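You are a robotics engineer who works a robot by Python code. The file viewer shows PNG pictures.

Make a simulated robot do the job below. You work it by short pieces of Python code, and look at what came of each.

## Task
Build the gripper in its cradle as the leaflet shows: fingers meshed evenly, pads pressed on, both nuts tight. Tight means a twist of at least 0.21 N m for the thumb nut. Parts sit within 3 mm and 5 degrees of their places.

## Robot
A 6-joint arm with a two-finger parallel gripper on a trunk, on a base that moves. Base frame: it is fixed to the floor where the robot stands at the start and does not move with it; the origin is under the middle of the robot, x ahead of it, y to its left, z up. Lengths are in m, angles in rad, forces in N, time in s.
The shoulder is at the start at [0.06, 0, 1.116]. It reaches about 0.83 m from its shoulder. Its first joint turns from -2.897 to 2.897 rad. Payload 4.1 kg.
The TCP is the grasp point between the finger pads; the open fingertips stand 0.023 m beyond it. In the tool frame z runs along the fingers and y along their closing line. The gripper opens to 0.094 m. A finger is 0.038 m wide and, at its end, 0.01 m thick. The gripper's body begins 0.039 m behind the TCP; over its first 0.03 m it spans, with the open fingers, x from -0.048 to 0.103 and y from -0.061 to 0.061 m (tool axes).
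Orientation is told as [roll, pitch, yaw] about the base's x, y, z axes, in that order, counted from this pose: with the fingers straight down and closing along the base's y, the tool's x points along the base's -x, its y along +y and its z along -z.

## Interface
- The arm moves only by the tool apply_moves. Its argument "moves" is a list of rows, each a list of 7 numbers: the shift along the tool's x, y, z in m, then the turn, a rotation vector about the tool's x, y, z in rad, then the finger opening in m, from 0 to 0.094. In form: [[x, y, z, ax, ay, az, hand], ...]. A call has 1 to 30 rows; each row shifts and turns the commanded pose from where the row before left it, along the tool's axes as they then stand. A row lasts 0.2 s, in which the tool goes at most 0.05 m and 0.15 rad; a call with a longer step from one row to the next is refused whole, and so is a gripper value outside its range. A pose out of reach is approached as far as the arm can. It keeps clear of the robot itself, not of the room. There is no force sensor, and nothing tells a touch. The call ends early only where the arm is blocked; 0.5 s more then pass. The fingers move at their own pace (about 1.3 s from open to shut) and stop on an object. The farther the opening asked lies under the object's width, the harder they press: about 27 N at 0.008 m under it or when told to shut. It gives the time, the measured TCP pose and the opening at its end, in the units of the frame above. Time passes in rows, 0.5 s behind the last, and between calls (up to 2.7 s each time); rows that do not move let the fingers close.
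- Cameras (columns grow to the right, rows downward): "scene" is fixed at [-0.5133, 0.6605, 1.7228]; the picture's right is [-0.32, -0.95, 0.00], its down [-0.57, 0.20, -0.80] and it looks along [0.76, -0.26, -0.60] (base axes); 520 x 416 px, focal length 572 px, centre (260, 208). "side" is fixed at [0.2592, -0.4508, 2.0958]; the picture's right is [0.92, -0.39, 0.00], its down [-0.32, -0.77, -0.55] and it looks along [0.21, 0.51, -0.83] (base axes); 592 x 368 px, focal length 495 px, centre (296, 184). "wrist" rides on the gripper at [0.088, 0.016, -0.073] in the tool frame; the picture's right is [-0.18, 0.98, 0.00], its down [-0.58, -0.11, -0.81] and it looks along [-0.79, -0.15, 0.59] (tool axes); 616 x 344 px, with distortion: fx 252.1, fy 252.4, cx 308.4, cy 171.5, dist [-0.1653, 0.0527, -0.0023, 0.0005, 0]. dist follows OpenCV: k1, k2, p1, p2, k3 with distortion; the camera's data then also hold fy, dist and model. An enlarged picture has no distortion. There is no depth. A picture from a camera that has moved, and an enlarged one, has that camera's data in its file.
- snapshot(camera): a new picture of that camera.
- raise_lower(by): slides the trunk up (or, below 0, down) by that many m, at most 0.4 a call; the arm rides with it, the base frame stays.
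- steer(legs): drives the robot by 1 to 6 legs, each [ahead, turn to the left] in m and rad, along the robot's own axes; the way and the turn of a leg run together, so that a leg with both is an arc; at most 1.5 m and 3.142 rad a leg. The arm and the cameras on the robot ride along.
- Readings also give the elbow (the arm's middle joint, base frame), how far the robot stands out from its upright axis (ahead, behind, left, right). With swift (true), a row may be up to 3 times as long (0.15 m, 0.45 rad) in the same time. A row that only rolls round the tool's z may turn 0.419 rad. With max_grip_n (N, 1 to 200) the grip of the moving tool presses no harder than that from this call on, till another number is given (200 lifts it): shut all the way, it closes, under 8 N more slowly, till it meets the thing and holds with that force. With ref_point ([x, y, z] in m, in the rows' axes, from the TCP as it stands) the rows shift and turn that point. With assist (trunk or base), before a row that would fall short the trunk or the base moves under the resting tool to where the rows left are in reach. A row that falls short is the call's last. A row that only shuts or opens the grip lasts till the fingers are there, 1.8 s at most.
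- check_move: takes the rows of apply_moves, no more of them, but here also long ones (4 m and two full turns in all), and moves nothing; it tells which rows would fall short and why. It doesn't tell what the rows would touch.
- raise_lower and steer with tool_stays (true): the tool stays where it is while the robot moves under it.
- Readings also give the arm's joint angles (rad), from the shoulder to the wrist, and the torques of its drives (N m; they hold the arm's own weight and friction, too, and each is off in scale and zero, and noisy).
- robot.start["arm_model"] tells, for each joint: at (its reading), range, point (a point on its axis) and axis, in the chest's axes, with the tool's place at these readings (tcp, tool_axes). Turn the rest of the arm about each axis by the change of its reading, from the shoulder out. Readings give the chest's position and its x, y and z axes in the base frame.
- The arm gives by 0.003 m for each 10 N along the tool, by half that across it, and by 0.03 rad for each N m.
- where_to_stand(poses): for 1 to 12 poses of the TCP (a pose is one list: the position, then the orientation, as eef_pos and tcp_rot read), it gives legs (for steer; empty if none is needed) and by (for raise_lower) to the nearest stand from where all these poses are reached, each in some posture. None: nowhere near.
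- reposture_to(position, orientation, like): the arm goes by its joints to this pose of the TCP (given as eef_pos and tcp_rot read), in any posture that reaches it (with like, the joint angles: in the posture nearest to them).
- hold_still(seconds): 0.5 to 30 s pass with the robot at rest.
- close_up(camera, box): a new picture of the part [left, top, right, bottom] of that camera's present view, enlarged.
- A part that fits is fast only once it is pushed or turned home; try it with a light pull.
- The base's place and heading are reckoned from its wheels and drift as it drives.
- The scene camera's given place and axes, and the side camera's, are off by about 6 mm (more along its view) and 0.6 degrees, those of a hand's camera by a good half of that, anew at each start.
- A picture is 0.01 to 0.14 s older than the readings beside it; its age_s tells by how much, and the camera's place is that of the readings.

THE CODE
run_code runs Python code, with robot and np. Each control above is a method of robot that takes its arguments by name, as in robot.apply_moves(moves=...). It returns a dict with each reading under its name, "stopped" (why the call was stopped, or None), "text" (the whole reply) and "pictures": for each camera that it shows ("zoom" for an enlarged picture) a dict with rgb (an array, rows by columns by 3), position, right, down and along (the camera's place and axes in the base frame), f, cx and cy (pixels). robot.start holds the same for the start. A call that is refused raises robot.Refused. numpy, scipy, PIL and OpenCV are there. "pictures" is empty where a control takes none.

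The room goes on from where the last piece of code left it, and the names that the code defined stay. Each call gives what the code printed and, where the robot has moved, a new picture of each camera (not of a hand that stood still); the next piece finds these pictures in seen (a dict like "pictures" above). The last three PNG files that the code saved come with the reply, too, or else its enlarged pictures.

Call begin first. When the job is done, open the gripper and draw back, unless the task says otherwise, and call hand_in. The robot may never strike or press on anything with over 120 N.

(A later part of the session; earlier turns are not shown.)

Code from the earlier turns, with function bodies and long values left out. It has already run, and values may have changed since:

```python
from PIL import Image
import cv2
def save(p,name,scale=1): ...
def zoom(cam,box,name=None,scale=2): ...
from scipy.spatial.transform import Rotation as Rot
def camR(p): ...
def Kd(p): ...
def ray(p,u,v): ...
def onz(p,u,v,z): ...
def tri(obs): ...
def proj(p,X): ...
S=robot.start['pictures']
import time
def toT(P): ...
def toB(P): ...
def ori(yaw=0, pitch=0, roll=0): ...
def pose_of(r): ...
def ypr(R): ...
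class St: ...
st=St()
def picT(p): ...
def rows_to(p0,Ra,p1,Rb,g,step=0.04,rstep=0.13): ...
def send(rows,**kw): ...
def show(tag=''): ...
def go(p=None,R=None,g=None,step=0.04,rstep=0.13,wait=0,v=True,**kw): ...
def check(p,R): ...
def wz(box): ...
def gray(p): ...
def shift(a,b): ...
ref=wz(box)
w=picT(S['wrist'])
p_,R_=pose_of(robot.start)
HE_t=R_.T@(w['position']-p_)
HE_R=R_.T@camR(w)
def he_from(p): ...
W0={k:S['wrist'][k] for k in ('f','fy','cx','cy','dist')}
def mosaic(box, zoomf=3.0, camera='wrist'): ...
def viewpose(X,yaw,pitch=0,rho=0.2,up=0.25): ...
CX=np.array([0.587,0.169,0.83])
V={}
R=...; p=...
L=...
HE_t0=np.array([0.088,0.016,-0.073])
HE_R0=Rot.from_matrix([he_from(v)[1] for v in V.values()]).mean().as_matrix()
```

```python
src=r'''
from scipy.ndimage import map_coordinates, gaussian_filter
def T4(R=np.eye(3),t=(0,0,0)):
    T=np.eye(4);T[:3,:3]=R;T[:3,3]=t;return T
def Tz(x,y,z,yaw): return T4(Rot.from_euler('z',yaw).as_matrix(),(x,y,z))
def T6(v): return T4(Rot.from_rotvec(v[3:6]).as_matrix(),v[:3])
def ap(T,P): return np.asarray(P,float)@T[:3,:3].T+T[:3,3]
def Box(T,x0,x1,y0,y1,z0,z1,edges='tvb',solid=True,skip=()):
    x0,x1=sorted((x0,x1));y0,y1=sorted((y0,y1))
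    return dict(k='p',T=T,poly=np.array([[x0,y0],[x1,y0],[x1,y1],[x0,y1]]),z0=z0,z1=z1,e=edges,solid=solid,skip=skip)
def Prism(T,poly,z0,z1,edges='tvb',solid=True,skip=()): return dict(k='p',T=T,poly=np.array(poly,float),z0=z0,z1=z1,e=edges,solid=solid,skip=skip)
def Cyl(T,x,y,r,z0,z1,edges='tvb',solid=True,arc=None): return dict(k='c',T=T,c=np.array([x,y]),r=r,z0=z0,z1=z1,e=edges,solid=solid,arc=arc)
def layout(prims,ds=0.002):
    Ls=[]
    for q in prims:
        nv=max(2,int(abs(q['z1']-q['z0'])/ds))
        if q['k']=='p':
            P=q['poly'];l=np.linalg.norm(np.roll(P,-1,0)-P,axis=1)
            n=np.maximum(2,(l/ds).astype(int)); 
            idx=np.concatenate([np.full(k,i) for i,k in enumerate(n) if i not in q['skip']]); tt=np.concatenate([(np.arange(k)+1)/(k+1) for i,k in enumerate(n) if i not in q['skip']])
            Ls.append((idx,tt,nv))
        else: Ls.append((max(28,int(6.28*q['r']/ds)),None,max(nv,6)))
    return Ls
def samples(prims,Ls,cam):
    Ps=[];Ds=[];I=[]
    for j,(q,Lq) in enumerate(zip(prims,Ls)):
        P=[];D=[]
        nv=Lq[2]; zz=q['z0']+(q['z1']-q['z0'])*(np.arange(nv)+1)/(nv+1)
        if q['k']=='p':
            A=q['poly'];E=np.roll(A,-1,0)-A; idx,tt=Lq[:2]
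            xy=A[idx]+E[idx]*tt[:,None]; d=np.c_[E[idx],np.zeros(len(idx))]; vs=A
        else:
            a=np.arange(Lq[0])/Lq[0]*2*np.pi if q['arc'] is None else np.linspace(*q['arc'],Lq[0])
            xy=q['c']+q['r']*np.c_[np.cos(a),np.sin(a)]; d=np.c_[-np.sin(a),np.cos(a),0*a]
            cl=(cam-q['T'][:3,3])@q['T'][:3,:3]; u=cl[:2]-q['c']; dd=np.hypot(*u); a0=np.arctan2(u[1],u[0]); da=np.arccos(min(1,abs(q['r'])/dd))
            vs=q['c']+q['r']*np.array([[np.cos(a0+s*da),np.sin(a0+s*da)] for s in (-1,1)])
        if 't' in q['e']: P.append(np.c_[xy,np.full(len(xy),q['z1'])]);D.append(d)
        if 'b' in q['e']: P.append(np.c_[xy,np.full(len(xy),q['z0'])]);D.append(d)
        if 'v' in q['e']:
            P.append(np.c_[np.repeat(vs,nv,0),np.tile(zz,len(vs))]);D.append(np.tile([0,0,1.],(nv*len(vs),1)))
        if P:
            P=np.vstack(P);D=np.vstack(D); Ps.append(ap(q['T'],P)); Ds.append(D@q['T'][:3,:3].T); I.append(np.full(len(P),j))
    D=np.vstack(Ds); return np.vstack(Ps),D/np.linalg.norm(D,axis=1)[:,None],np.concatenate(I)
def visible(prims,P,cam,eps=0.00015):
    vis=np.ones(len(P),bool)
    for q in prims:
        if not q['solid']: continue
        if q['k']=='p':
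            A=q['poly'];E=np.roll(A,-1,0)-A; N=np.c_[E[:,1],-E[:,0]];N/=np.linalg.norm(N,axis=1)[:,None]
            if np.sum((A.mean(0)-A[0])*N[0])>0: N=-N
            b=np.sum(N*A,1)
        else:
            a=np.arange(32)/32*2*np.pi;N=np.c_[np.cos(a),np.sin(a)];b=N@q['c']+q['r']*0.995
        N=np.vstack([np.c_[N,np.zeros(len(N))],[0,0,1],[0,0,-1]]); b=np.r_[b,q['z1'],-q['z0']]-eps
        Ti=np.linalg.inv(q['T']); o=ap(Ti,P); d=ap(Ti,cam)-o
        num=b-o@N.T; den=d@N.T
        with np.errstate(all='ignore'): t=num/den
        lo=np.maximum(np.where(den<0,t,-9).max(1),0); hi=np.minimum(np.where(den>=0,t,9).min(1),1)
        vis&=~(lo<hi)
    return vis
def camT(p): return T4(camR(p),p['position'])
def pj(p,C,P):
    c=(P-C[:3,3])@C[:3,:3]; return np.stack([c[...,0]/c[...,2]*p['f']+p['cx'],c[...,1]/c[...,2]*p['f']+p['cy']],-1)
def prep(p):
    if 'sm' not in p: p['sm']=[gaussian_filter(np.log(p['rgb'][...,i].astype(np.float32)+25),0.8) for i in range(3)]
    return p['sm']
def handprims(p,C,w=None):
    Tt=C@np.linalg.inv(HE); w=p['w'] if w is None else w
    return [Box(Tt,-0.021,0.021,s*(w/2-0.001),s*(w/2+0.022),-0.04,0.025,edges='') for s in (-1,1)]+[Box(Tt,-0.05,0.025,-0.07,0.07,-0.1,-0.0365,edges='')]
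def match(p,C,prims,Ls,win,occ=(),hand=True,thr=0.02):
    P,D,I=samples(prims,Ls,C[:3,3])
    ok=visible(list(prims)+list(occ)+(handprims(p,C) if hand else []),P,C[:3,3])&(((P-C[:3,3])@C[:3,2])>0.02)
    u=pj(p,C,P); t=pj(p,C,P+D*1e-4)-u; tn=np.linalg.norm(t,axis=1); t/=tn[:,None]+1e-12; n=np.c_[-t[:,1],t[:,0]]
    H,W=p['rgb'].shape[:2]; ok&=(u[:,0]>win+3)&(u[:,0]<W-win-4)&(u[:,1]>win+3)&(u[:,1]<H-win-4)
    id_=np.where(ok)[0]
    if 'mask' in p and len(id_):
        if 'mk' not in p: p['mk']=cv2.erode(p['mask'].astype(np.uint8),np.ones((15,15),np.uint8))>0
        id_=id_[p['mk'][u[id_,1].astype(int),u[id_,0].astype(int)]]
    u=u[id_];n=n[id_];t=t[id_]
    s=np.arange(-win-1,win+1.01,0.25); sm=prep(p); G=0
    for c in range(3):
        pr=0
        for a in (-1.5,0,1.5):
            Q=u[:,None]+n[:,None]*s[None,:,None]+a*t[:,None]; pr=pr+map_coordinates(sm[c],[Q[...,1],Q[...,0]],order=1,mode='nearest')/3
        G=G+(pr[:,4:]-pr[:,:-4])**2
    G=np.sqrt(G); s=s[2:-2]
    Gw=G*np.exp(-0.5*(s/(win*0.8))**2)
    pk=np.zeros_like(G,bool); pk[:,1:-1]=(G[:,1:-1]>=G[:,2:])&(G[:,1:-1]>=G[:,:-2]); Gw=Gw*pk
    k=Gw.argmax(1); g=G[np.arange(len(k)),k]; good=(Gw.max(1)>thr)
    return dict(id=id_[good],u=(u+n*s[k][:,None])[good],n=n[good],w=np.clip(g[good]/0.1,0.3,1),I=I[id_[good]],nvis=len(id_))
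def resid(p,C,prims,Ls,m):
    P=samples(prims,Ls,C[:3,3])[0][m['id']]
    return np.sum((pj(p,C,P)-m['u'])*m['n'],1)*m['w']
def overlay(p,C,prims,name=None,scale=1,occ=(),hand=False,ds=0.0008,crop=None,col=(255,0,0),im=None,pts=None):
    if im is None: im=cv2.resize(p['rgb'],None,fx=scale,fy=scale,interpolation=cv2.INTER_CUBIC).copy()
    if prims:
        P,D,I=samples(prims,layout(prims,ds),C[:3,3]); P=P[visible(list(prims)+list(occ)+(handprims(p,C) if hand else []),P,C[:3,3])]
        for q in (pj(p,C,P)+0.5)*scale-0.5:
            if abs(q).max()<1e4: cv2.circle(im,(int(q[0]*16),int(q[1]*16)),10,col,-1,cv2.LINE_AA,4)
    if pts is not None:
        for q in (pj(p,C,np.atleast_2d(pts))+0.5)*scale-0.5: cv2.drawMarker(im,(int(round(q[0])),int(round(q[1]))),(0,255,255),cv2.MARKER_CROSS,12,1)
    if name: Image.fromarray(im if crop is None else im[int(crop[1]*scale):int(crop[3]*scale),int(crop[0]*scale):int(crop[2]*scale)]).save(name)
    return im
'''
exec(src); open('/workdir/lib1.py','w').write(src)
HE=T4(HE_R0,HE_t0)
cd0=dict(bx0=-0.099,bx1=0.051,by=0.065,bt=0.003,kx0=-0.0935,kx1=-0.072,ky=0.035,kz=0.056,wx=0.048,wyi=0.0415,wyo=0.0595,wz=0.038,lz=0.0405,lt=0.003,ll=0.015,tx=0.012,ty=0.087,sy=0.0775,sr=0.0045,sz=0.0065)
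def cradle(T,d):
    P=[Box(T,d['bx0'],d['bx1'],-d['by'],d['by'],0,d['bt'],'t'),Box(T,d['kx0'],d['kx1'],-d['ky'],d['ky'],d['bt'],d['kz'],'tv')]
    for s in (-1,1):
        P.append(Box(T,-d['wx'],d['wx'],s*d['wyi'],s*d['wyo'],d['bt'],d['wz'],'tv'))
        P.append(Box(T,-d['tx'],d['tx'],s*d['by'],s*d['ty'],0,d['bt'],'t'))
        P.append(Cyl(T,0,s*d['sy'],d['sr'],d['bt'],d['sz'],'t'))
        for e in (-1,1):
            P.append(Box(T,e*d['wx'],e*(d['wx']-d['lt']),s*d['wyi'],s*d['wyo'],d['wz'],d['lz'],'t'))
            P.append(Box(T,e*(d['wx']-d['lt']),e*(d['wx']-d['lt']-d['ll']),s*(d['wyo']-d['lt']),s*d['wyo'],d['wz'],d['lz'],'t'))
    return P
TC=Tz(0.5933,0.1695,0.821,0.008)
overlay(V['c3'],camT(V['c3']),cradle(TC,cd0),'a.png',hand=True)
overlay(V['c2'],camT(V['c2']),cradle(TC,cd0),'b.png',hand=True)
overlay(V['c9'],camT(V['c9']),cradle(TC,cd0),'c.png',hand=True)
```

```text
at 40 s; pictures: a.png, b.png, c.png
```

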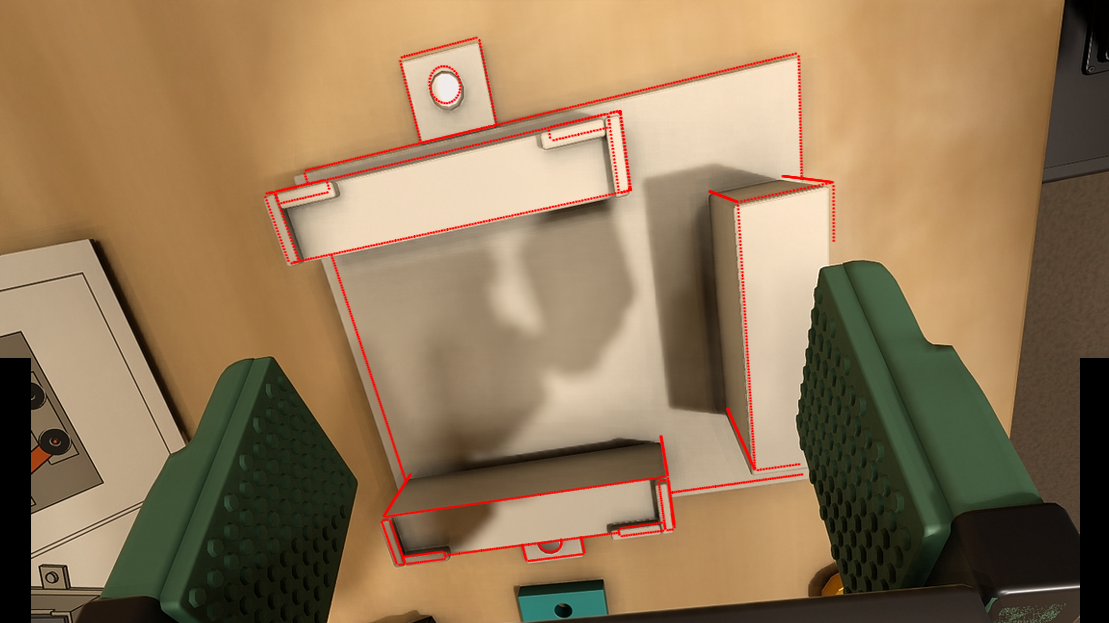

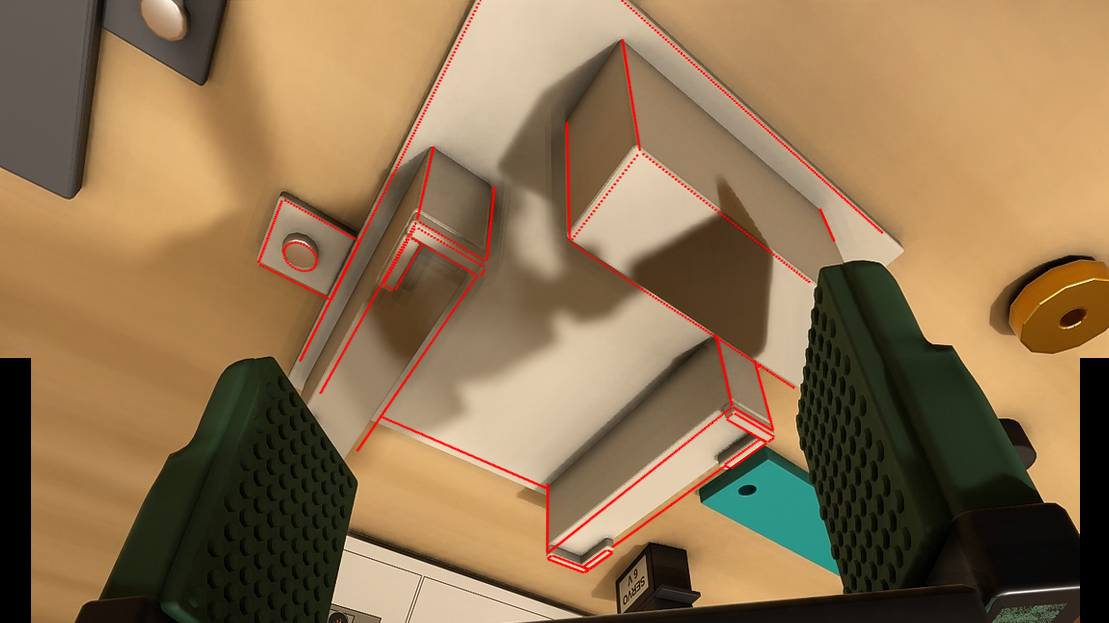

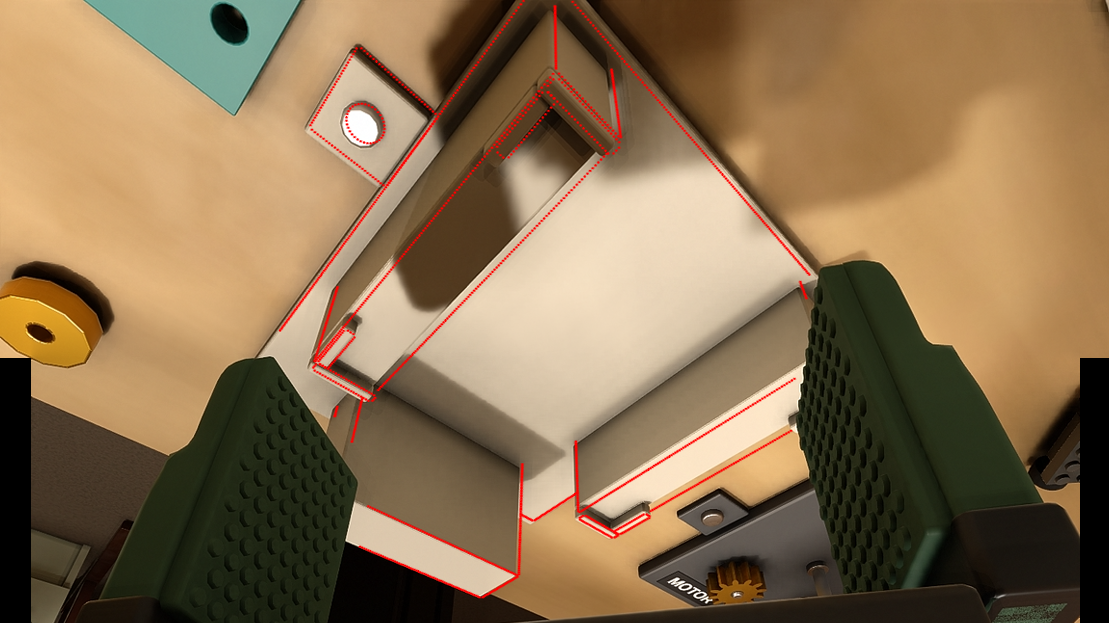

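```python
src=r'''
def toolT(p):
    # mean of the reading and the pose that came with the picture
    A=T4(p['mR'],p['mp']); B=camT(p)@np.linalg.inv(T4(HE_R0,HE_t0))
    return T4(Rot.from_matrix([A[:3,:3],B[:3,:3]]).mean().as_matrix(),(A[:3,3]+B[:3,3])/2)
def v6(T): return np.r_[T[:3,3],Rot.from_matrix(T[:3,:3]).as_rotvec()]
def fit(views,model,d,free,wins=(10,7,5,3,3),freecam=True,he=False,sig=(0.0008,0.0025),prior=None,occ=None,hand=True,v=True,ds=0.002,pix=1.0,useT=False,inner=2):
    global HE
    d=dict(d); nf=len(free); nv=len(views); N=nf+6*nv+6
    prior=prior or {}; d0=dict(d)
    for p in views:
        if 'C' not in p: p['C']=toolT(p)@HE
    mdl=(lambda dd,p,C: model(dd,C@np.linalg.inv(HE),p)) if useT else (lambda dd,p,C: model(dd))
    for win in wins:
        Ms=[];LL=[]
        for p in views:
            pr=mdl(d,p,p['C']); Ls=layout(pr,ds); LL.append(Ls)
            Ms.append(match(p,p['C'],pr,Ls,win,occ=occ(p) if callable(occ) else (occ or ()),hand=hand))
        for it in range(inner):
            H=np.zeros((N,N));b=np.zeros(N); stats=[]
            for i,(p,m,Ls) in enumerate(zip(views,Ms,LL)):
                C=p['C']; pr=mdl(d,p,C); r=resid(p,C,pr,Ls,m); J=np.zeros((len(r),N))
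                for j,k in enumerate(free):
                    dd=dict(d);dd[k]+=1e-5; J[:,j]=(resid(p,C,mdl(dd,p,C),Ls,m)-r)/1e-5
                o=nf+6*i
                if freecam:
                    for j in range(6):
                        e=np.zeros(6);e[j]=1e-5; C2=C@T6(e); J[:,o+j]=(resid(p,C2,mdl(d,p,C2) if useT else pr,Ls,m)-r)/1e-5
                c=max(0.7,win/4); w=1/(1+(r/c)**2)/(pix**2*4)
                H+=J.T@(J*w[:,None]); b+=J.T@(r*w); stats.append((len(r),round(float(np.median(abs(r/m['w']))),2) if len(r) else 0))
                if freecam:
                    Wp=np.r_[[1/sig[0]]*3,[1/sig[1]]*3]; Ti=np.linalg.inv(toolT(p))
                    f=lambda a,h: v6(Ti@C@T6(a)@np.linalg.inv(HE@T6(h)))*Wp
                    z6=np.zeros(6); r0=f(z6,z6); J=np.zeros((6,N))
                    for j in range(6):
                        e=np.zeros(6);e[j]=1e-6; J[:,o+j]=(f(e,z6)-r0)/1e-6
                        if he: J[:,N-6+j]=(f(z6,e)-r0)/1e-6
                    H+=J.T@J;b+=J.T@r0
            for j,k in enumerate(free):
                s_=prior.get(k,0.05); m_=d0[k]
                if isinstance(s_,tuple): m_,s_=s_
                H[j,j]+=1/s_**2; b[j]+=(d[k]-m_)/s_**2
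            H+=np.eye(N)*100
            x=-np.linalg.solve(H,b)
            for j,k in enumerate(free): d[k]+=x[j]
            if freecam:
                for i,p in enumerate(views): p['C']=p['C']@T6(x[nf+6*i:nf+6*i+6])
            if he: HE=HE@T6(x[-6:])
    sd=np.sqrt(np.diag(np.linalg.inv(H)))
    if v:
        print('match',stats); print(' '.join('%s=%.2f(%.2f)'%(k,d[k]*1e3,sd[j]*1e3) for j,k in enumerate(free)))
        if he: print('HE',HE[:3,3],Rot.from_matrix(HE_R0.T@HE[:3,:3]).as_rotvec(),sd[-6:])
    return d
def tool_of(p): return p['C']@np.linalg.inv(HE)
def camdev(p):
    T=tool_of(p);A=toolT(p); return np.round((T[:3,3]-A[:3,3])*1e3,2),np.round(Rot.from_matrix(T[:3,:3]@A[:3,:3].T).as_rotvec()*1e3,1)
def cmddev(p):
    T=tool_of(p); return np.round((T[:3,3]-p['cp'])*1e3,2),np.round(Rot.from_matrix(T[:3,:3]@p['cR'].T).as_rotvec()*1e3,1)
'''
exec(src); open('/workdir/lib2.py','w').write(src)
cd=dict(cd0,x=0.5933,y=0.1695,z=0.821,yaw=0.008,bx1=0.054,sr=0.005,ll=0.017)
mC=lambda d: cradle(Tz(d['x'],d['y'],d['z'],d['yaw']),d)
CV=[V['c%d'%i] for i in range(11)]
t=time.time()
cd=fit(CV,mC,cd,['x','y','z','yaw','bx1','by','kx0','kx1','kz'],wins=(12,8,6),he=True)
cd=fit(CV,mC,cd,[k for k in cd if k!='bt'],wins=(5,4,3,3),he=True)
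print(time.time()-t)
for p in CV: print(*camdev(p),*cmddev(p))
overlay(V['c3'],V['c3']['C'],mC(cd),'a.png',hand=True,ds=0.002,scale=1.3)
overlay(V['c9'],V['c9']['C'],mC(cd),'c.png',hand=True,ds=0.002,scale=1.3)
```

```text
match [(620, 1.01), (848, 0.71), (724, 0.78), (830, 0.7), (709, 1.22), (742, 1.1), (827, 0.78), (725, 1.39), (771, 0.82), (685, 1.14), (722, 1.57)]
x=593.42(0.26) y=169.49(0.26) z=817.94(1.16) yaw=-0.04(3.93) bx1=54.99(0.05) by=64.90(0.03) kx0=-93.29(0.04) kx1=-71.82(0.03) kz=56.62(0.08)
HE [ 0.0864  0.017  -0.0708] [ 0.0028 -0.005   0.0043] [0.0005 0.0008 0.0009 0.0009 0.0028 0.0029]
match [(616, 0.39), (880, 0.29), (719, 0.26), (791, 0.26), (692, 0.29), (762, 0.34), (806, 0.26), (719, 0.27), (753, 0.46), (664, 0.4), (709, 0.46)]
bx0=-100.95(1.70) bx1=54.93(0.93) by=66.29(1.12) kx0=-94.81(1.60) kx1=-73.11(1.23) ky=35.98(0.61) kz=55.19(0.89) wx=49.06(0.83) wyi=42.39(0.72) wyo=60.70(1.02) wz=34.59(0.54) lz=39.60(0.62) lt=3.71(0.07) ll=16.48(0.29) tx=11.80(0.21) ty=88.25(1.49) sy=78.79(1.33) sr=4.62(0.09) sz=5.14(0.15) x=593.57(0.39) y=169.36(0.26) z=820.10(1.16) yaw=0.02(3.81)
HE [ 0.0889  0.0177 -0.0736] [ 0.0013 -0.006   0.0032] [0.0005 0.0012 0.0038 0.0009 0.0027 0.0029]
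18.12844181060791
[-0.65  0.2  -0.39] [0.  0.6 0.4] [-0.95  0.91  0.23] [-0.1  3.7  1.3]
[-0.3   0.08  0.01] [ 1.4 -0.   1.9] [-1.22 -0.32 -1.68] [0.1 0.  0.7]
[-0.18  0.74  0.39] [-0.8  0.2 -0.3] [-0.33 -0.35 -0.58] [-3.7 -0.8 -1. ]
[ 0.01 -0.05  0.38] [-0.9 -0.3 -0.7] [-0.56  0.64 -0.18] [-1.8 -2.4 -1.3]
[ 0.52 -0.19  0.17] [ 1.3 -0.1  0.4] [-0.6  -2.16 -0.44] [ 1.2 -6.3  0.8]
[ 0.22  0.47 -0.11] [-1.8 -0.9  1.5] [ 0.04 -1.4   0.15] [ 0.9 -1.3  0.9]
[ 0.24 -0.68 -0.04] [-0.5 -1.5  0.5] [ 0.07 -0.33 -0.04] [-3.4  5.3 -2.9]
[-0.11  0.24  0.38] [ 0.9 -0.5 -1. ] [-0.59  0.22  0.7 ] [ 2.  -1.8 -5.5]
[-0.15 -0.43 -0.35] [-0.4  0.7 -0.9] [-0.14 -0.37 -0.54] [-2.6  2.3 -1.8]
[ 0.44 -0.01  0.24] [-0.7 -0.2 -1.2] [-0.03 -0.08 -1.16] [-0.8 -3.5 -1. ]
[-0.04 -0.37 -0.67] [-1.  -0.6 -0.3] [-0.89 -1.49 -1.92] [-3.2  0.9 -2.7]
at 40 s; pictures: a.png, c.png
```

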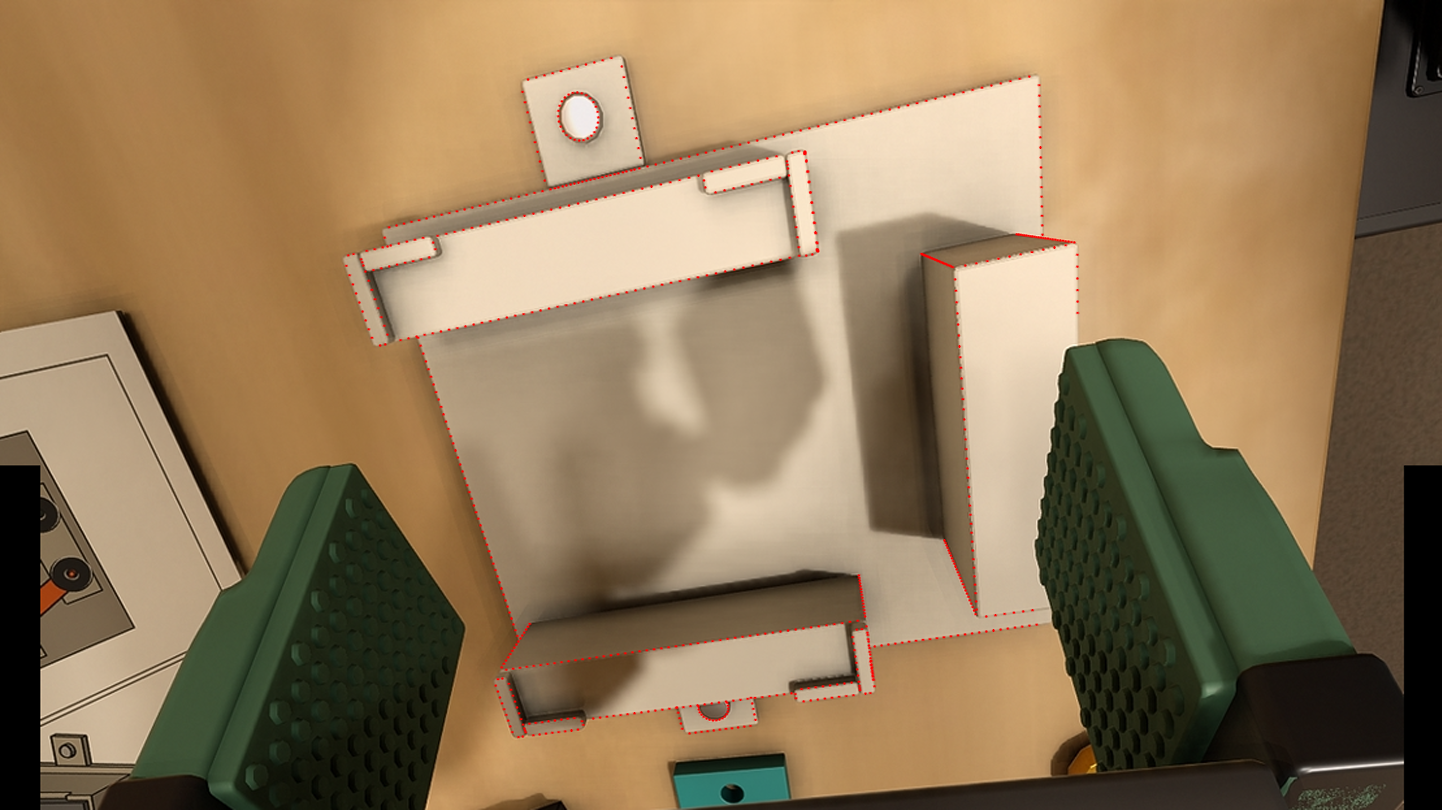

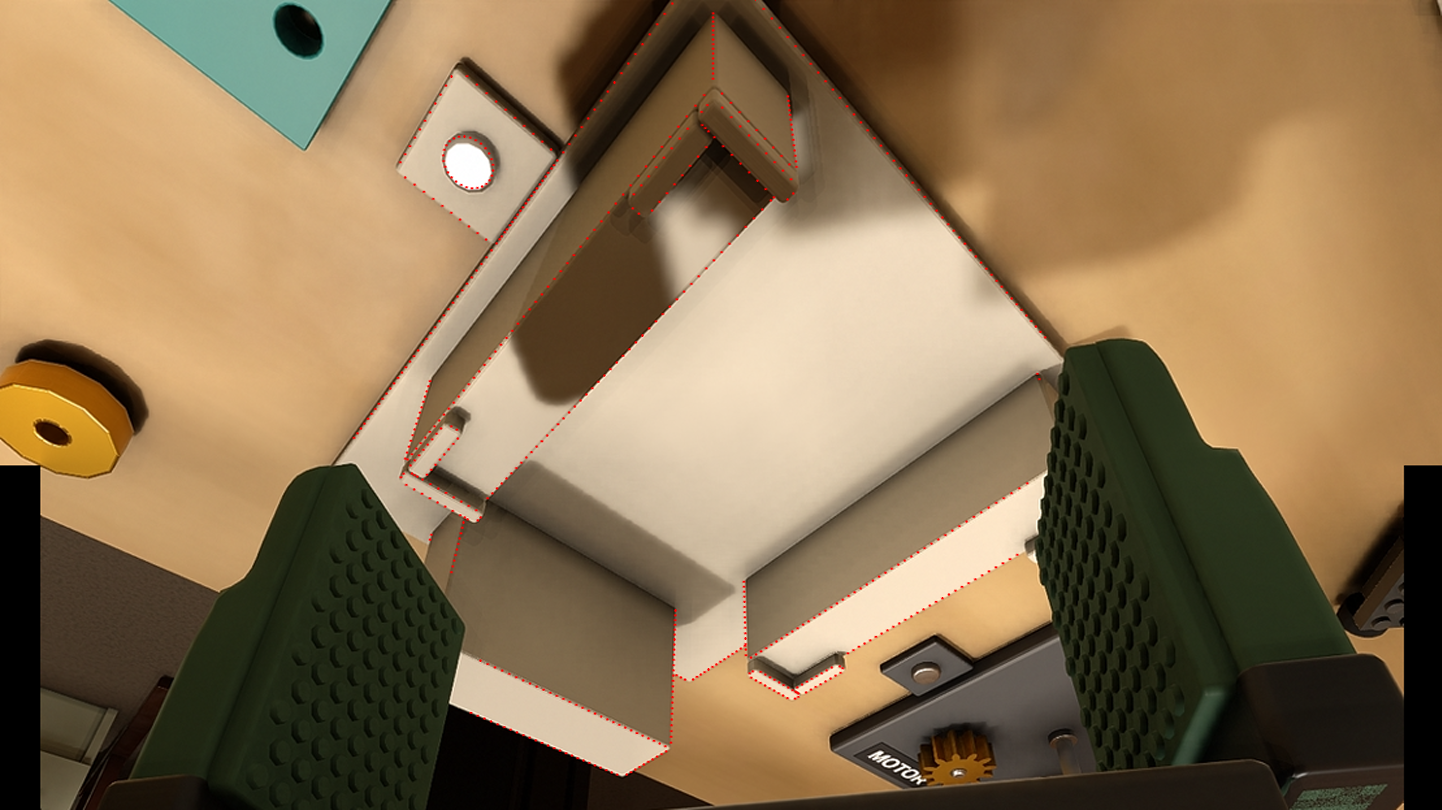

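```python
def native(p_tool,R_tool):
    C=T4(R_tool,p_tool)@HE; return dict(W0,position=C[:3,3],right=C[:3,0],down=C[:3,1],along=C[:3,2])
def boxfor(X,m=8):
    uv=proj(native(st.p,st.R),X); 
    return [max(0,uv[:,0].min()-m),max(0,uv[:,1].min()-m),min(616,uv[:,0].max()+m),min(344,uv[:,1].max()+m)]
def look(X,zoomf=3,m=8): return mosaic(boxfor(X,m),zoomf)
def cube(c,hx,hy,z0,z1): return np.array([[c[0]+a*hx,c[1]+b*hy,z] for a in (-1,1) for b in (-1,1) for z in (z0,z1)])
CB=cube([0.571,0.169],0.08,0.088,0.82,0.87)
poses=[([0.58,0.33,0.98],-0.3,0.35),([0.56,0.30,1.0],0,0.3),([0.56,0.06,1.0],0,0.3),([0.58,0.18,1.13],0,0.55),([0.64,0.18,0.94],0,0.7),([0.69,0.12,1.03],1.57,0.3),([0.50,0.12,1.03],1.57,0.3)]
for i,(p,yw,pt) in enumerate(poses):
    go(p,ori(yw,pt),v=False); show()
    V['d%d'%i]=look(CB,3); CV.append(V['d%d'%i])
fit(CV[11:],mC,cd,[],wins=(12,8,6))
cd=fit(CV,mC,cd,[k for k in cd if k!='bt'],wins=(5,4,3,3),he=True)
for p in CV: print(*camdev(p),*cmddev(p))
overlay(V['d1'],V['d1']['C'],mC(cd),'a.png',hand=True,ds=0.002)
```

```text
t 42.8 pos [0.5805 0.3302 0.9789] ypr [-0.301  0.349 -0.002] err mm [ 0.46  0.19 -1.1 ] mrad [-2.1 -0.4 -0.3] w 0.0942 
    q [-0.693  0.641  0.     1.669  0.333  1.056  0.794] tau [  0.27 -16.76   0.19  -6.27   0.3    0.16   0.13] chest z 1.1157
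 t 43.9 pos [0.5606 0.2975 1.0005] ypr [-0.007  0.304 -0.003] err mm [ 0.56 -2.49  0.5 ] mrad [-2.9  4.  -6.1] w 0.0942 
    q [-0.705  0.517  0.     1.794  0.223  1.075  0.579] tau [  0.84 -15.49   0.19  -6.07   0.14   0.35   0.11] chest z 1.1157
 t 45.6 pos [0.56   0.0565 0.998 ] ypr [-0.004  0.304  0.004] err mm [ 0.   -3.45 -2.  ] mrad [ 3.8  4.  -5.2] w 0.0942 
    q [-0.159  0.269  0.     2.204  0.063  0.97   0.119] tau [  0.37 -10.67   0.7   -5.44  -0.14   0.39   0.09] chest z 1.1157
 t 47.1 pos [0.5797 0.1766 1.1258] ypr [-0.003  0.553 -0.003] err mm [-0.26 -3.43 -4.2 ] mrad [-2.6  3.  -1.4] w 0.0942 
    q [-0.408  0.318  0.     1.735  0.208  1.604  0.363] tau [  1.52 -13.16   0.53  -5.98   0.35   0.41   0.09] chest z 1.1157
 t 48.6 pos [0.6407 0.1767 0.9367] ypr [-0.002  0.703 -0.002] err mm [ 0.7  -3.31 -3.3 ] mrad [-1.5  3.  -0.7] w 0.0942 
    q [-0.346  0.876  0.     1.491  0.223  1.452  0.243] tau [  0.47 -19.03   0.48  -4.76   0.16   0.49   0.12] chest z 1.1158
 t 51.7 pos [0.6893 0.1193 1.0299] ypr [ 1.569  0.303 -0.002] err mm [-0.69 -0.71 -0.1 ] mrad [-3.  -1.9 -0.4] w 0.0942 
    q [-0.384  0.468  0.     1.77  -0.326  1.042 -1.   ] tau [  0.51 -15.21   0.34  -6.39  -0.52   0.24   0.1 ] chest z 1.1157
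 t 53.1 pos [0.5024 0.1197 1.0278] ypr [ 1.568  0.305 -0.004] err mm [ 2.42 -0.33 -2.2 ] mrad [-5.  -3.8 -0.8] w 0.0942 
    q [-0.627  0.033  0.     2.395 -0.314  0.918 -0.724] tau [ 1.18 -7.98  0.22 -5.61 -0.31  0.29  0.09] chest z 1.1157
match [(631, 0.31), (761, 0.42), (658, 0.47), (921, 0.32), (615, 0.26), (704, 0.29), (838, 0.28)]

match [(615, 0.49), (884, 0.26), (709, 0.26), (786, 0.25), (691, 0.27), (756, 0.48), (802, 0.25), (717, 0.26), (749, 0.48), (662, 0.46), (707, 0.49), (624, 0.25), (752, 0.26), (644, 0.47), (915, 0.25), (615, 0.26), (692, 0.26), (832, 0.25)]
bx0=-100.28(0.25) bx1=54.50(0.14) by=65.84(0.16) kx0=-94.19(0.23) kx1=-72.65(0.18) ky=35.76(0.09) kz=54.78(0.15) wx=48.74(0.12) wyi=42.15(0.11) wyo=60.30(0.15) wz=34.28(0.10) lz=39.27(0.11) lt=3.63(0.03) ll=16.38(0.08) tx=11.69(0.06) ty=87.61(0.22) sy=78.17(0.20) sr=4.56(0.03) sz=5.25(0.12) x=593.56(0.23) y=169.46(0.22) z=820.20(0.94) yaw=-0.85(2.19)
HE [ 0.0881  0.0176 -0.0724] [ 0.0005 -0.0069  0.0037] [0.0003 0.0007 0.0009 0.0007 0.0015 0.0018]
[-0.63  0.39 -0.33] [0.3 1.2 0.3] [-0.93  1.1   0.29] [0.2 4.2 1.2]
[-0.07  0.28 -0.21] [1.7 0.3 2. ] [-0.99 -0.12 -1.9 ] [0.4 0.4 0.7]
[-0.09  0.92  0.24] [-0.5  0.4 -0. ] [-0.24 -0.17 -0.73] [-3.4 -0.5 -0.8]
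[0.07 0.04 0.23] [-0.9  0.3 -0.9] [-0.51  0.72 -0.34] [-1.8 -1.8 -1.5]
[ 0.45 -0.12  0.02] [ 1.3 -0.5  0.2] [-0.67 -2.08 -0.58] [ 1.2 -6.6  0.6]
[ 0.23  0.7  -0.2 ] [-2.4 -0.8  1.5] [ 0.04 -1.17  0.05] [ 0.2 -1.1  0.9]
[ 0.34 -0.49 -0.3 ] [-0.1 -1.1  0.4] [ 0.16 -0.14 -0.3 ] [-3.1  5.7 -3. ]
[0.07 0.4  0.22] [ 1.  -0.4 -0.8] [-0.4   0.38  0.55] [ 2.2 -1.7 -5.3]
[ 0.01 -0.27 -0.53] [-0.3  0.5 -0.9] [ 0.02 -0.21 -0.72] [-2.6  2.1 -1.8]
[0.53 0.04 0.1 ] [-0.7 -0.5 -1. ] [ 0.06 -0.04 -1.3 ] [-0.9 -3.8 -0.7]
[ 0.2  -0.28 -0.83] [-1.1 -0.4 -0.4] [-0.66 -1.41 -2.08] [-3.3  1.2 -2.8]
[ 0.33 -0.83  0.56] [ 0.  -1.  -0.2] [ 1.28 -0.2  -1.11] [-1.5 -1.1  1.3]
[-0.85 -0.44  0.28] [ 1.1 -0.   0.4] [-0.69 -2.33  0.08] [-0.8  4.3 -4.6]
[-0.3  -0.3  -1.15] [-1.8 -0.5 -0.4] [-0.3  -2.87 -3.16] [ 0.4  2.9 -5.5]
[-0.12  0.2   0.88] [-0. -1. -0.] [-0.19 -2.6  -3.14] [-3.   1.5 -0.7]
[ 0.39 -0.57  0.65] [-0.4 -1.1 -1.1] [ 1.3  -2.57 -2.5 ] [-1.3  2.4 -2.8]
[-0.31  0.57  0.12] [-0.4 -1.3  1. ] [-1.11 -0.13 -1.23] [-3.5 -3.1  1. ]
[-0.24 -0.22  0.26] [-0.7 -0.6  0.1] [ 1.51  0.2  -2.7 ] [-4.8 -6.1 -0.8]
at 53 s; pictures: scene, wrist, side, a.png
```

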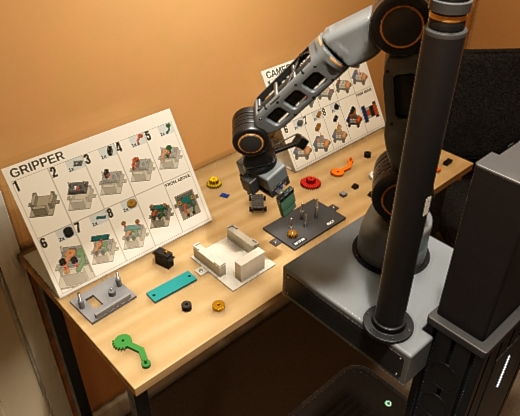

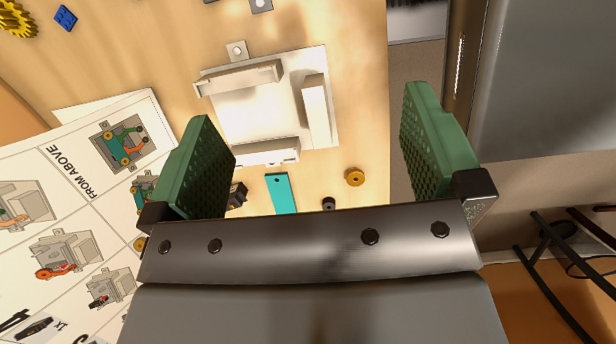

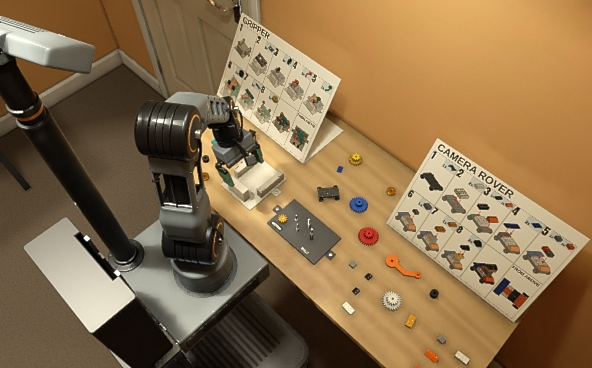

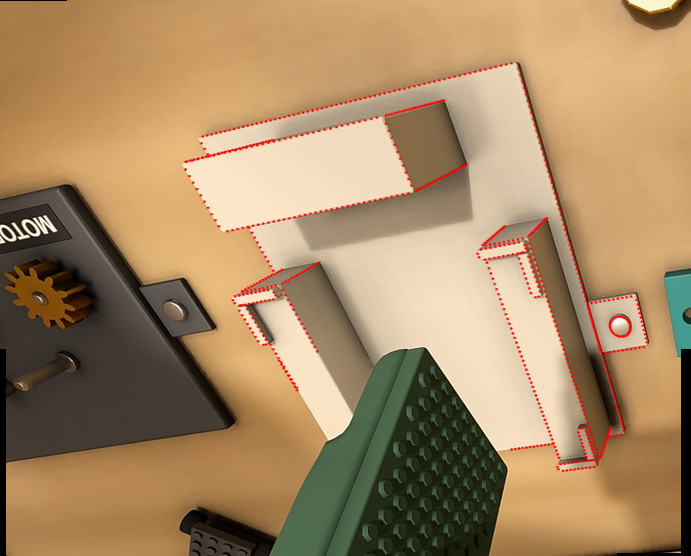

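```python
TC=Tz(cd['x'],cd['y'],cd['z'],cd['yaw'])
def Cset(p):
    p['C']=toolT(p)@HE; return p
def pz(p,u,v,z):
    C=p['C'] if 'C' in p else toolT(p)@HE
    r=C[:3,:3]@np.array([(u-p['cx'])/p['f'],(v-p['cy'])/p['f'],1]); return C[:3,3]+r*(z-C[2,3])/r[2]
def tri2(obs):
    o=[]
    for p,u,v in obs:
        C=p['C'] if 'C' in p else toolT(p)@HE
        o.append((dict(f=p['f'],cx=p['cx'],cy=p['cy'],position=C[:3,3],right=C[:3,0],down=C[:3,1],along=C[:3,2]),u,v))
    return tri(o)
PX=np.array([0.655,0.465,0.83])
go([0.55,0.3,1.03],ori(0.6,0.2),v=False)
for i,(yaw,pit,rho) in enumerate([(0.3,0.1,0.22),(1.4,0.35,0.22),(-0.7,0.0,0.22)]):
    p,R=viewpose(PX,yaw,pit,rho,up=0.33); c=check(p,R); print(p,c)
    if 'every' not in c: continue
    go(p,R); V['p%d'%i]=look(cube(PX,0.055,0.07,0.82,0.86),3.5); save(V['p%d'%i],'abc'[i]+'.png')
```

```text
[0.6275 0.4642 0.9412] every row is in reach
 t 56.9 pos [0.6283 0.4595 0.942 ] ypr [ 0.297  0.105 -0.001] err mm [ 0.76 -4.72  0.78] mrad [-2.4  4.5 -2.9] w 0.0942 
    q [-0.883  1.044  0.     1.009  0.063  1.178  0.559] tau [  0.22 -21.97   0.54  -6.56   0.12   0.08   0.07] chest z 1.1158
[0.648  0.4681 0.9443] would fall short: row 4 (row 4: the arm is stretched; short by 0.005 m and 0.14 rad; no clear posture reaches the last pose from here; it does with the base 0.1 m ahead and 0.0 to the left; it does with the tool turned by [0.506, 0.122, 0.0] rad about the base axes; with assist the robot looks for a place from which the rows are in reach)
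[0.6311 0.4948 0.938 ] every row is in reach
 t 58.9 pos [0.6307 0.4929 0.9373] ypr [-0.706 -0.002 -0.001] err mm [-0.48 -1.83 -0.72] mrad [-2.1 -0.9 -6. ] w 0.0942 
    q [-0.93   1.105  0.     0.902 -0.002  1.136  1.635] tau [  0.97 -21.91   0.47  -7.22   0.05   0.04   0.08] chest z 1.1157
at 59 s; pictures: scene, wrist, side, a.png, c.png
```

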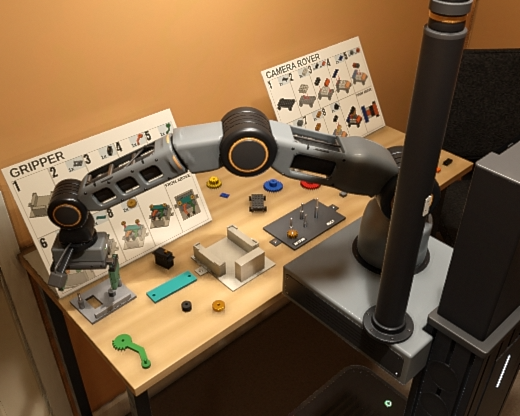

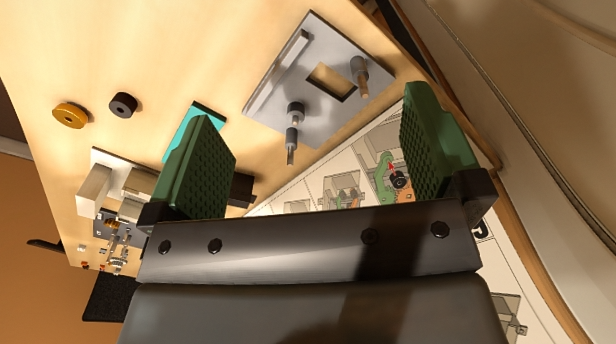

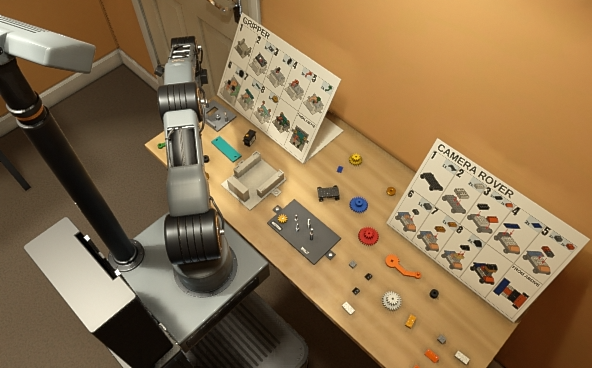

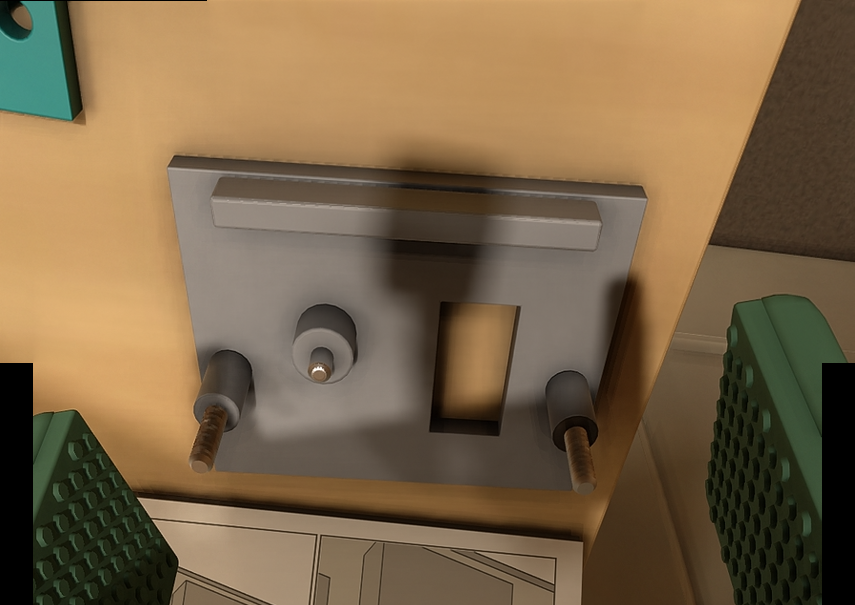

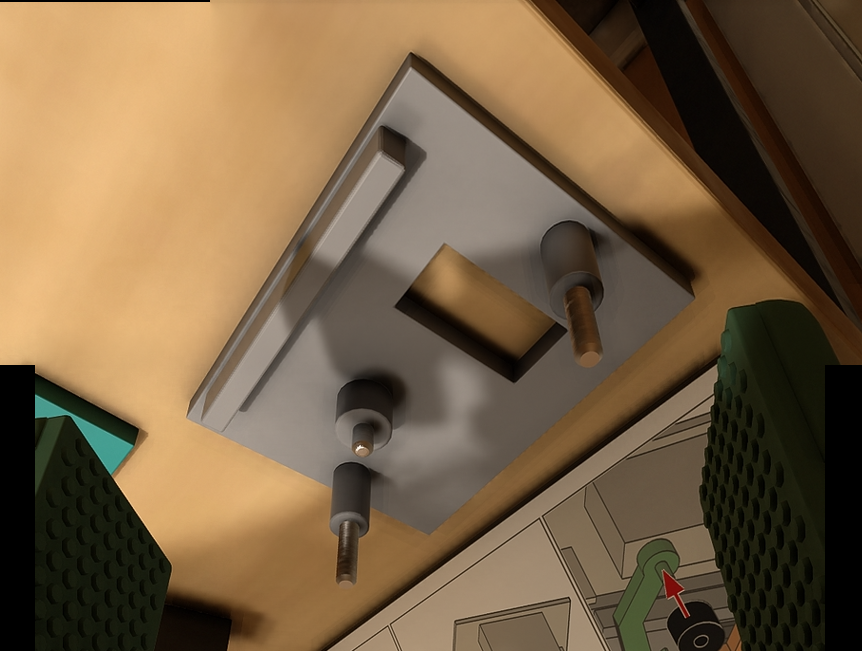

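```python
p,R=viewpose(PX,1.3,0.0,0.22,up=0.33); print(check(p,R)); go(p,R); V['p1']=look(cube(PX,0.055,0.07,0.82,0.86),3.5); save(V['p1'],'b.png')
L={'FR':((168,167),(187,417)),'FL':((647,199),(411,68)),'railFR':((211,198),(201,425)),'railFL':((602,221),(381,152)),'railBL':((598,250),(404,169)),
'hFR':((440,301),(394,307)),'hFL':((520,306),(444,242)),'hBR':((429,432),(514,382)),'hBL':((500,436),(567,330)),'pin':((320,372),(362,450)),'boss':((324,356),(364,432)),'studR':((201,465),(346,580)),'studL':((584,486),(589,359)),'postR':((218,411),(349,524)),'postL':((575,432),(577,293))}
for n,(a,b) in L.items(): print(n,*tri2([(V['p0'],*a),(V['p2'],*b)]))
print(pz(V['p2'],429,534,0.826),pz(V['p2'],694,296,0.826))
```

```text
every row is in reach
 t 62.6 pos [0.6383 0.4307 0.9363] ypr [ 1.295  0.001 -0.002] err mm [ 0.42 -0.21 -1.72] mrad [-1.5 -1.7 -5. ] w 0.0942 
    q [-0.853  0.93   0.     1.239 -0.002  0.972 -0.442] tau [  0.69 -20.51   0.29  -6.31  -0.15   0.01   0.01] chest z 1.1157
FR [0.6221 0.4017 0.828 ] [0.00029, 0.00029]
FL [0.6164 0.5122 0.8282] [0.00031, 0.00031]
railFR [0.6224 0.414  0.8417] [0.00056, 0.00056]
railFL [0.6181 0.5002 0.8401] [0.00056, 0.00056]
railBL [0.6238 0.5009 0.8413] [0.00028, 0.00028]
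hFR [0.6468 0.4678 0.8283] [0.00028, 0.00028]
hFL [0.6458 0.4885 0.8278] [9e-05, 9e-05]
hBR [0.6874 0.47   0.8282] [6e-05, 6e-05]
hBL [0.6858 0.4908 0.8289] [0.00013, 0.00013]
pin [0.6584 0.4392 0.8486] [0.00041, 0.00041]
boss [0.6584 0.4395 0.8415] [0.00061, 0.00061]
studR [0.6731 0.4131 0.8702] [2e-05, 2e-05]
studL [0.6684 0.5059 0.8707] [0.00048, 0.00048]
postR [0.6726 0.4133 0.8491] [0.00032, 0.00032]
postL [0.6684 0.5064 0.8482] [0.00023, 0.00023]
[0.7117 0.4044 0.826 ] [0.7054 0.5164 0.826 ]
at 63 s; pictures: scene, wrist, side, b.png
```

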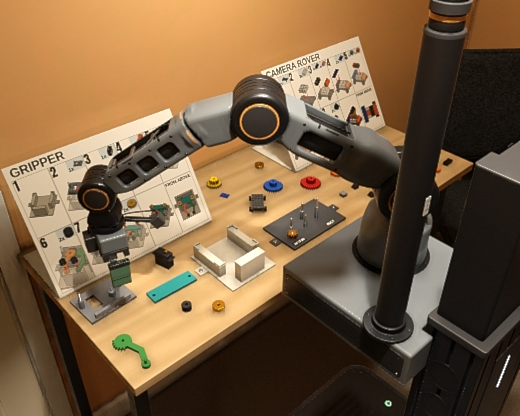

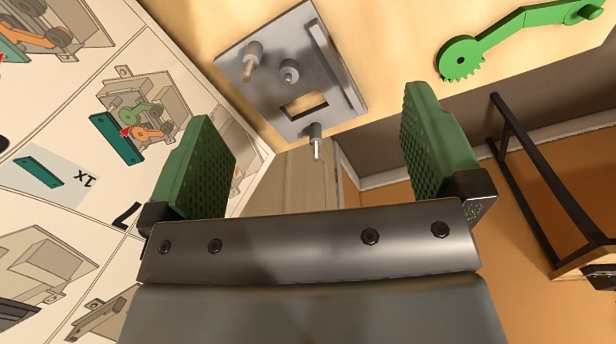

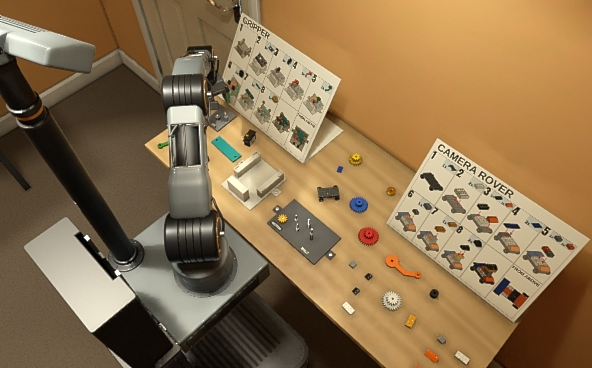

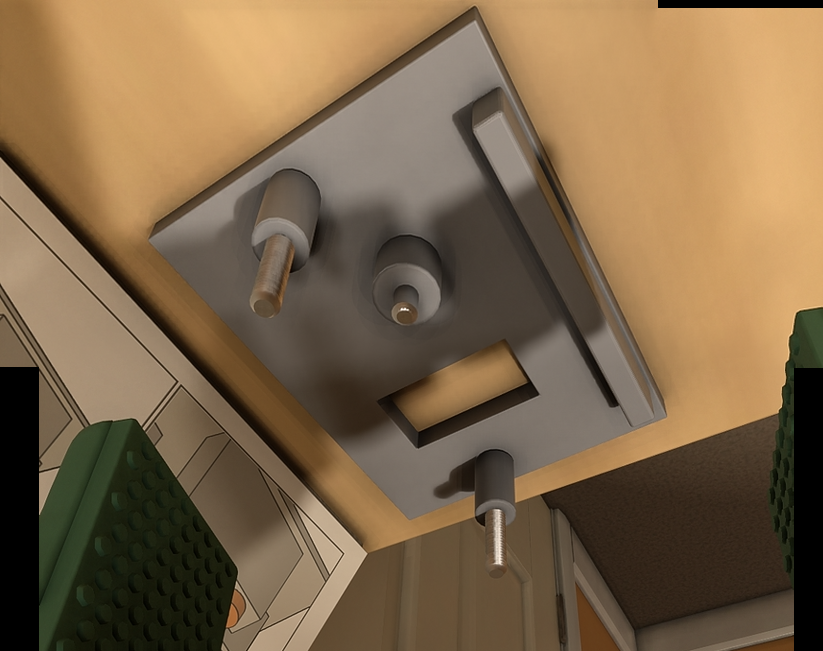

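```python
pd=dict(x=0.6635,y=0.459,z=0.828,yaw=0.051,hx=0.044,hy=0.0555,t=0.006,wx0=-0.0158,wx1=0.0245,wy0=0.0095,wy1=0.0303,px=-0.006,py=-0.0193,br=0.008,bz=0.0135,pr=0.003,pz=0.0206,sx=0.007,sy=0.0465,qr=0.006,qz=0.0208,sr=0.003,sz=0.0425,rx0=-0.0432,rx1=-0.0372,ry=0.0435,rz=0.013)
def plate(T,d,win=True):
    P=[Box(T,-d['hx'],d['hx'],-d['hy'],d['hy'],-d['t'],0),Box(T,d['rx0'],d['rx1'],-d['ry'],d['ry'],0,d['rz'],'tv'),
       Cyl(T,d['px'],d['py'],d['br'],0,d['bz']),Cyl(T,d['px'],d['py'],d['pr'],d['bz'],d['pz'],'tv')]
    for s in (-1,1): P+=[Cyl(T,d['sx'],s*d['sy'],d['qr'],0,d['qz']),Cyl(T,d['sx'],s*d['sy'],d['sr'],d['qz'],d['sz'],'tv')]
    if win: P.append(Box(T,d['wx0'],d['wx1'],d['wy0'],d['wy1'],-0.001,0,'t',solid=False))
    return P
Td=lambda d: Tz(d['x'],d['y'],d['z'],d['yaw'])
mP=lambda d: plate(Td(d),d)
PV=[V['p0'],V['p1'],V['p2']]
pd=fit(PV,mP,pd,['x','y','z','yaw'],wins=(12,8,6))
pd=fit(PV,mP,pd,list(pd),wins=(6,5,4,3,3))
for i,p in enumerate(PV): print(*camdev(p)); overlay(p,p['C'],mP(pd),'abc'[i]+'.png',hand=True,ds=0.0015,scale=1.4)
```

```text
match [(705, 0.66), (775, 0.94), (776, 0.94)]
x=663.25(0.47) y=459.19(0.47) z=828.65(0.47) yaw=52.37(1.55)
match [(705, 0.25), (769, 0.25), (773, 0.25)]
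x=663.07(0.68) y=459.31(0.47) z=828.23(1.09) yaw=51.72(1.54) hx=44.03(0.24) hy=55.47(0.29) t=7.61(0.16) wx0=-15.93(0.14) wx1=24.83(0.19) wy0=9.42(0.10) wy1=30.25(0.18) px=-5.33(0.09) py=-19.89(0.12) br=7.88(0.07) bz=12.37(0.20) pr=2.89(0.06) pz=19.44(0.21) sx=7.53(0.08) sy=46.66(0.25) qr=5.91(0.05) qz=21.04(0.18) sr=2.91(0.04) sz=41.73(0.27) rx0=-42.85(0.25) rx1=-36.21(0.22) ry=43.37(0.25) rz=11.36(0.27)
[ 0.43  0.23 -0.06] [-0.8  0.9  0.3]
[-0.45 -0.22  0.54] [ 0.9 -0.5 -0.4]
[ 0.02 -0.01 -0.48] [-0.3  0.   0.3]
at 63 s; pictures: a.png, b.png, c.png
```

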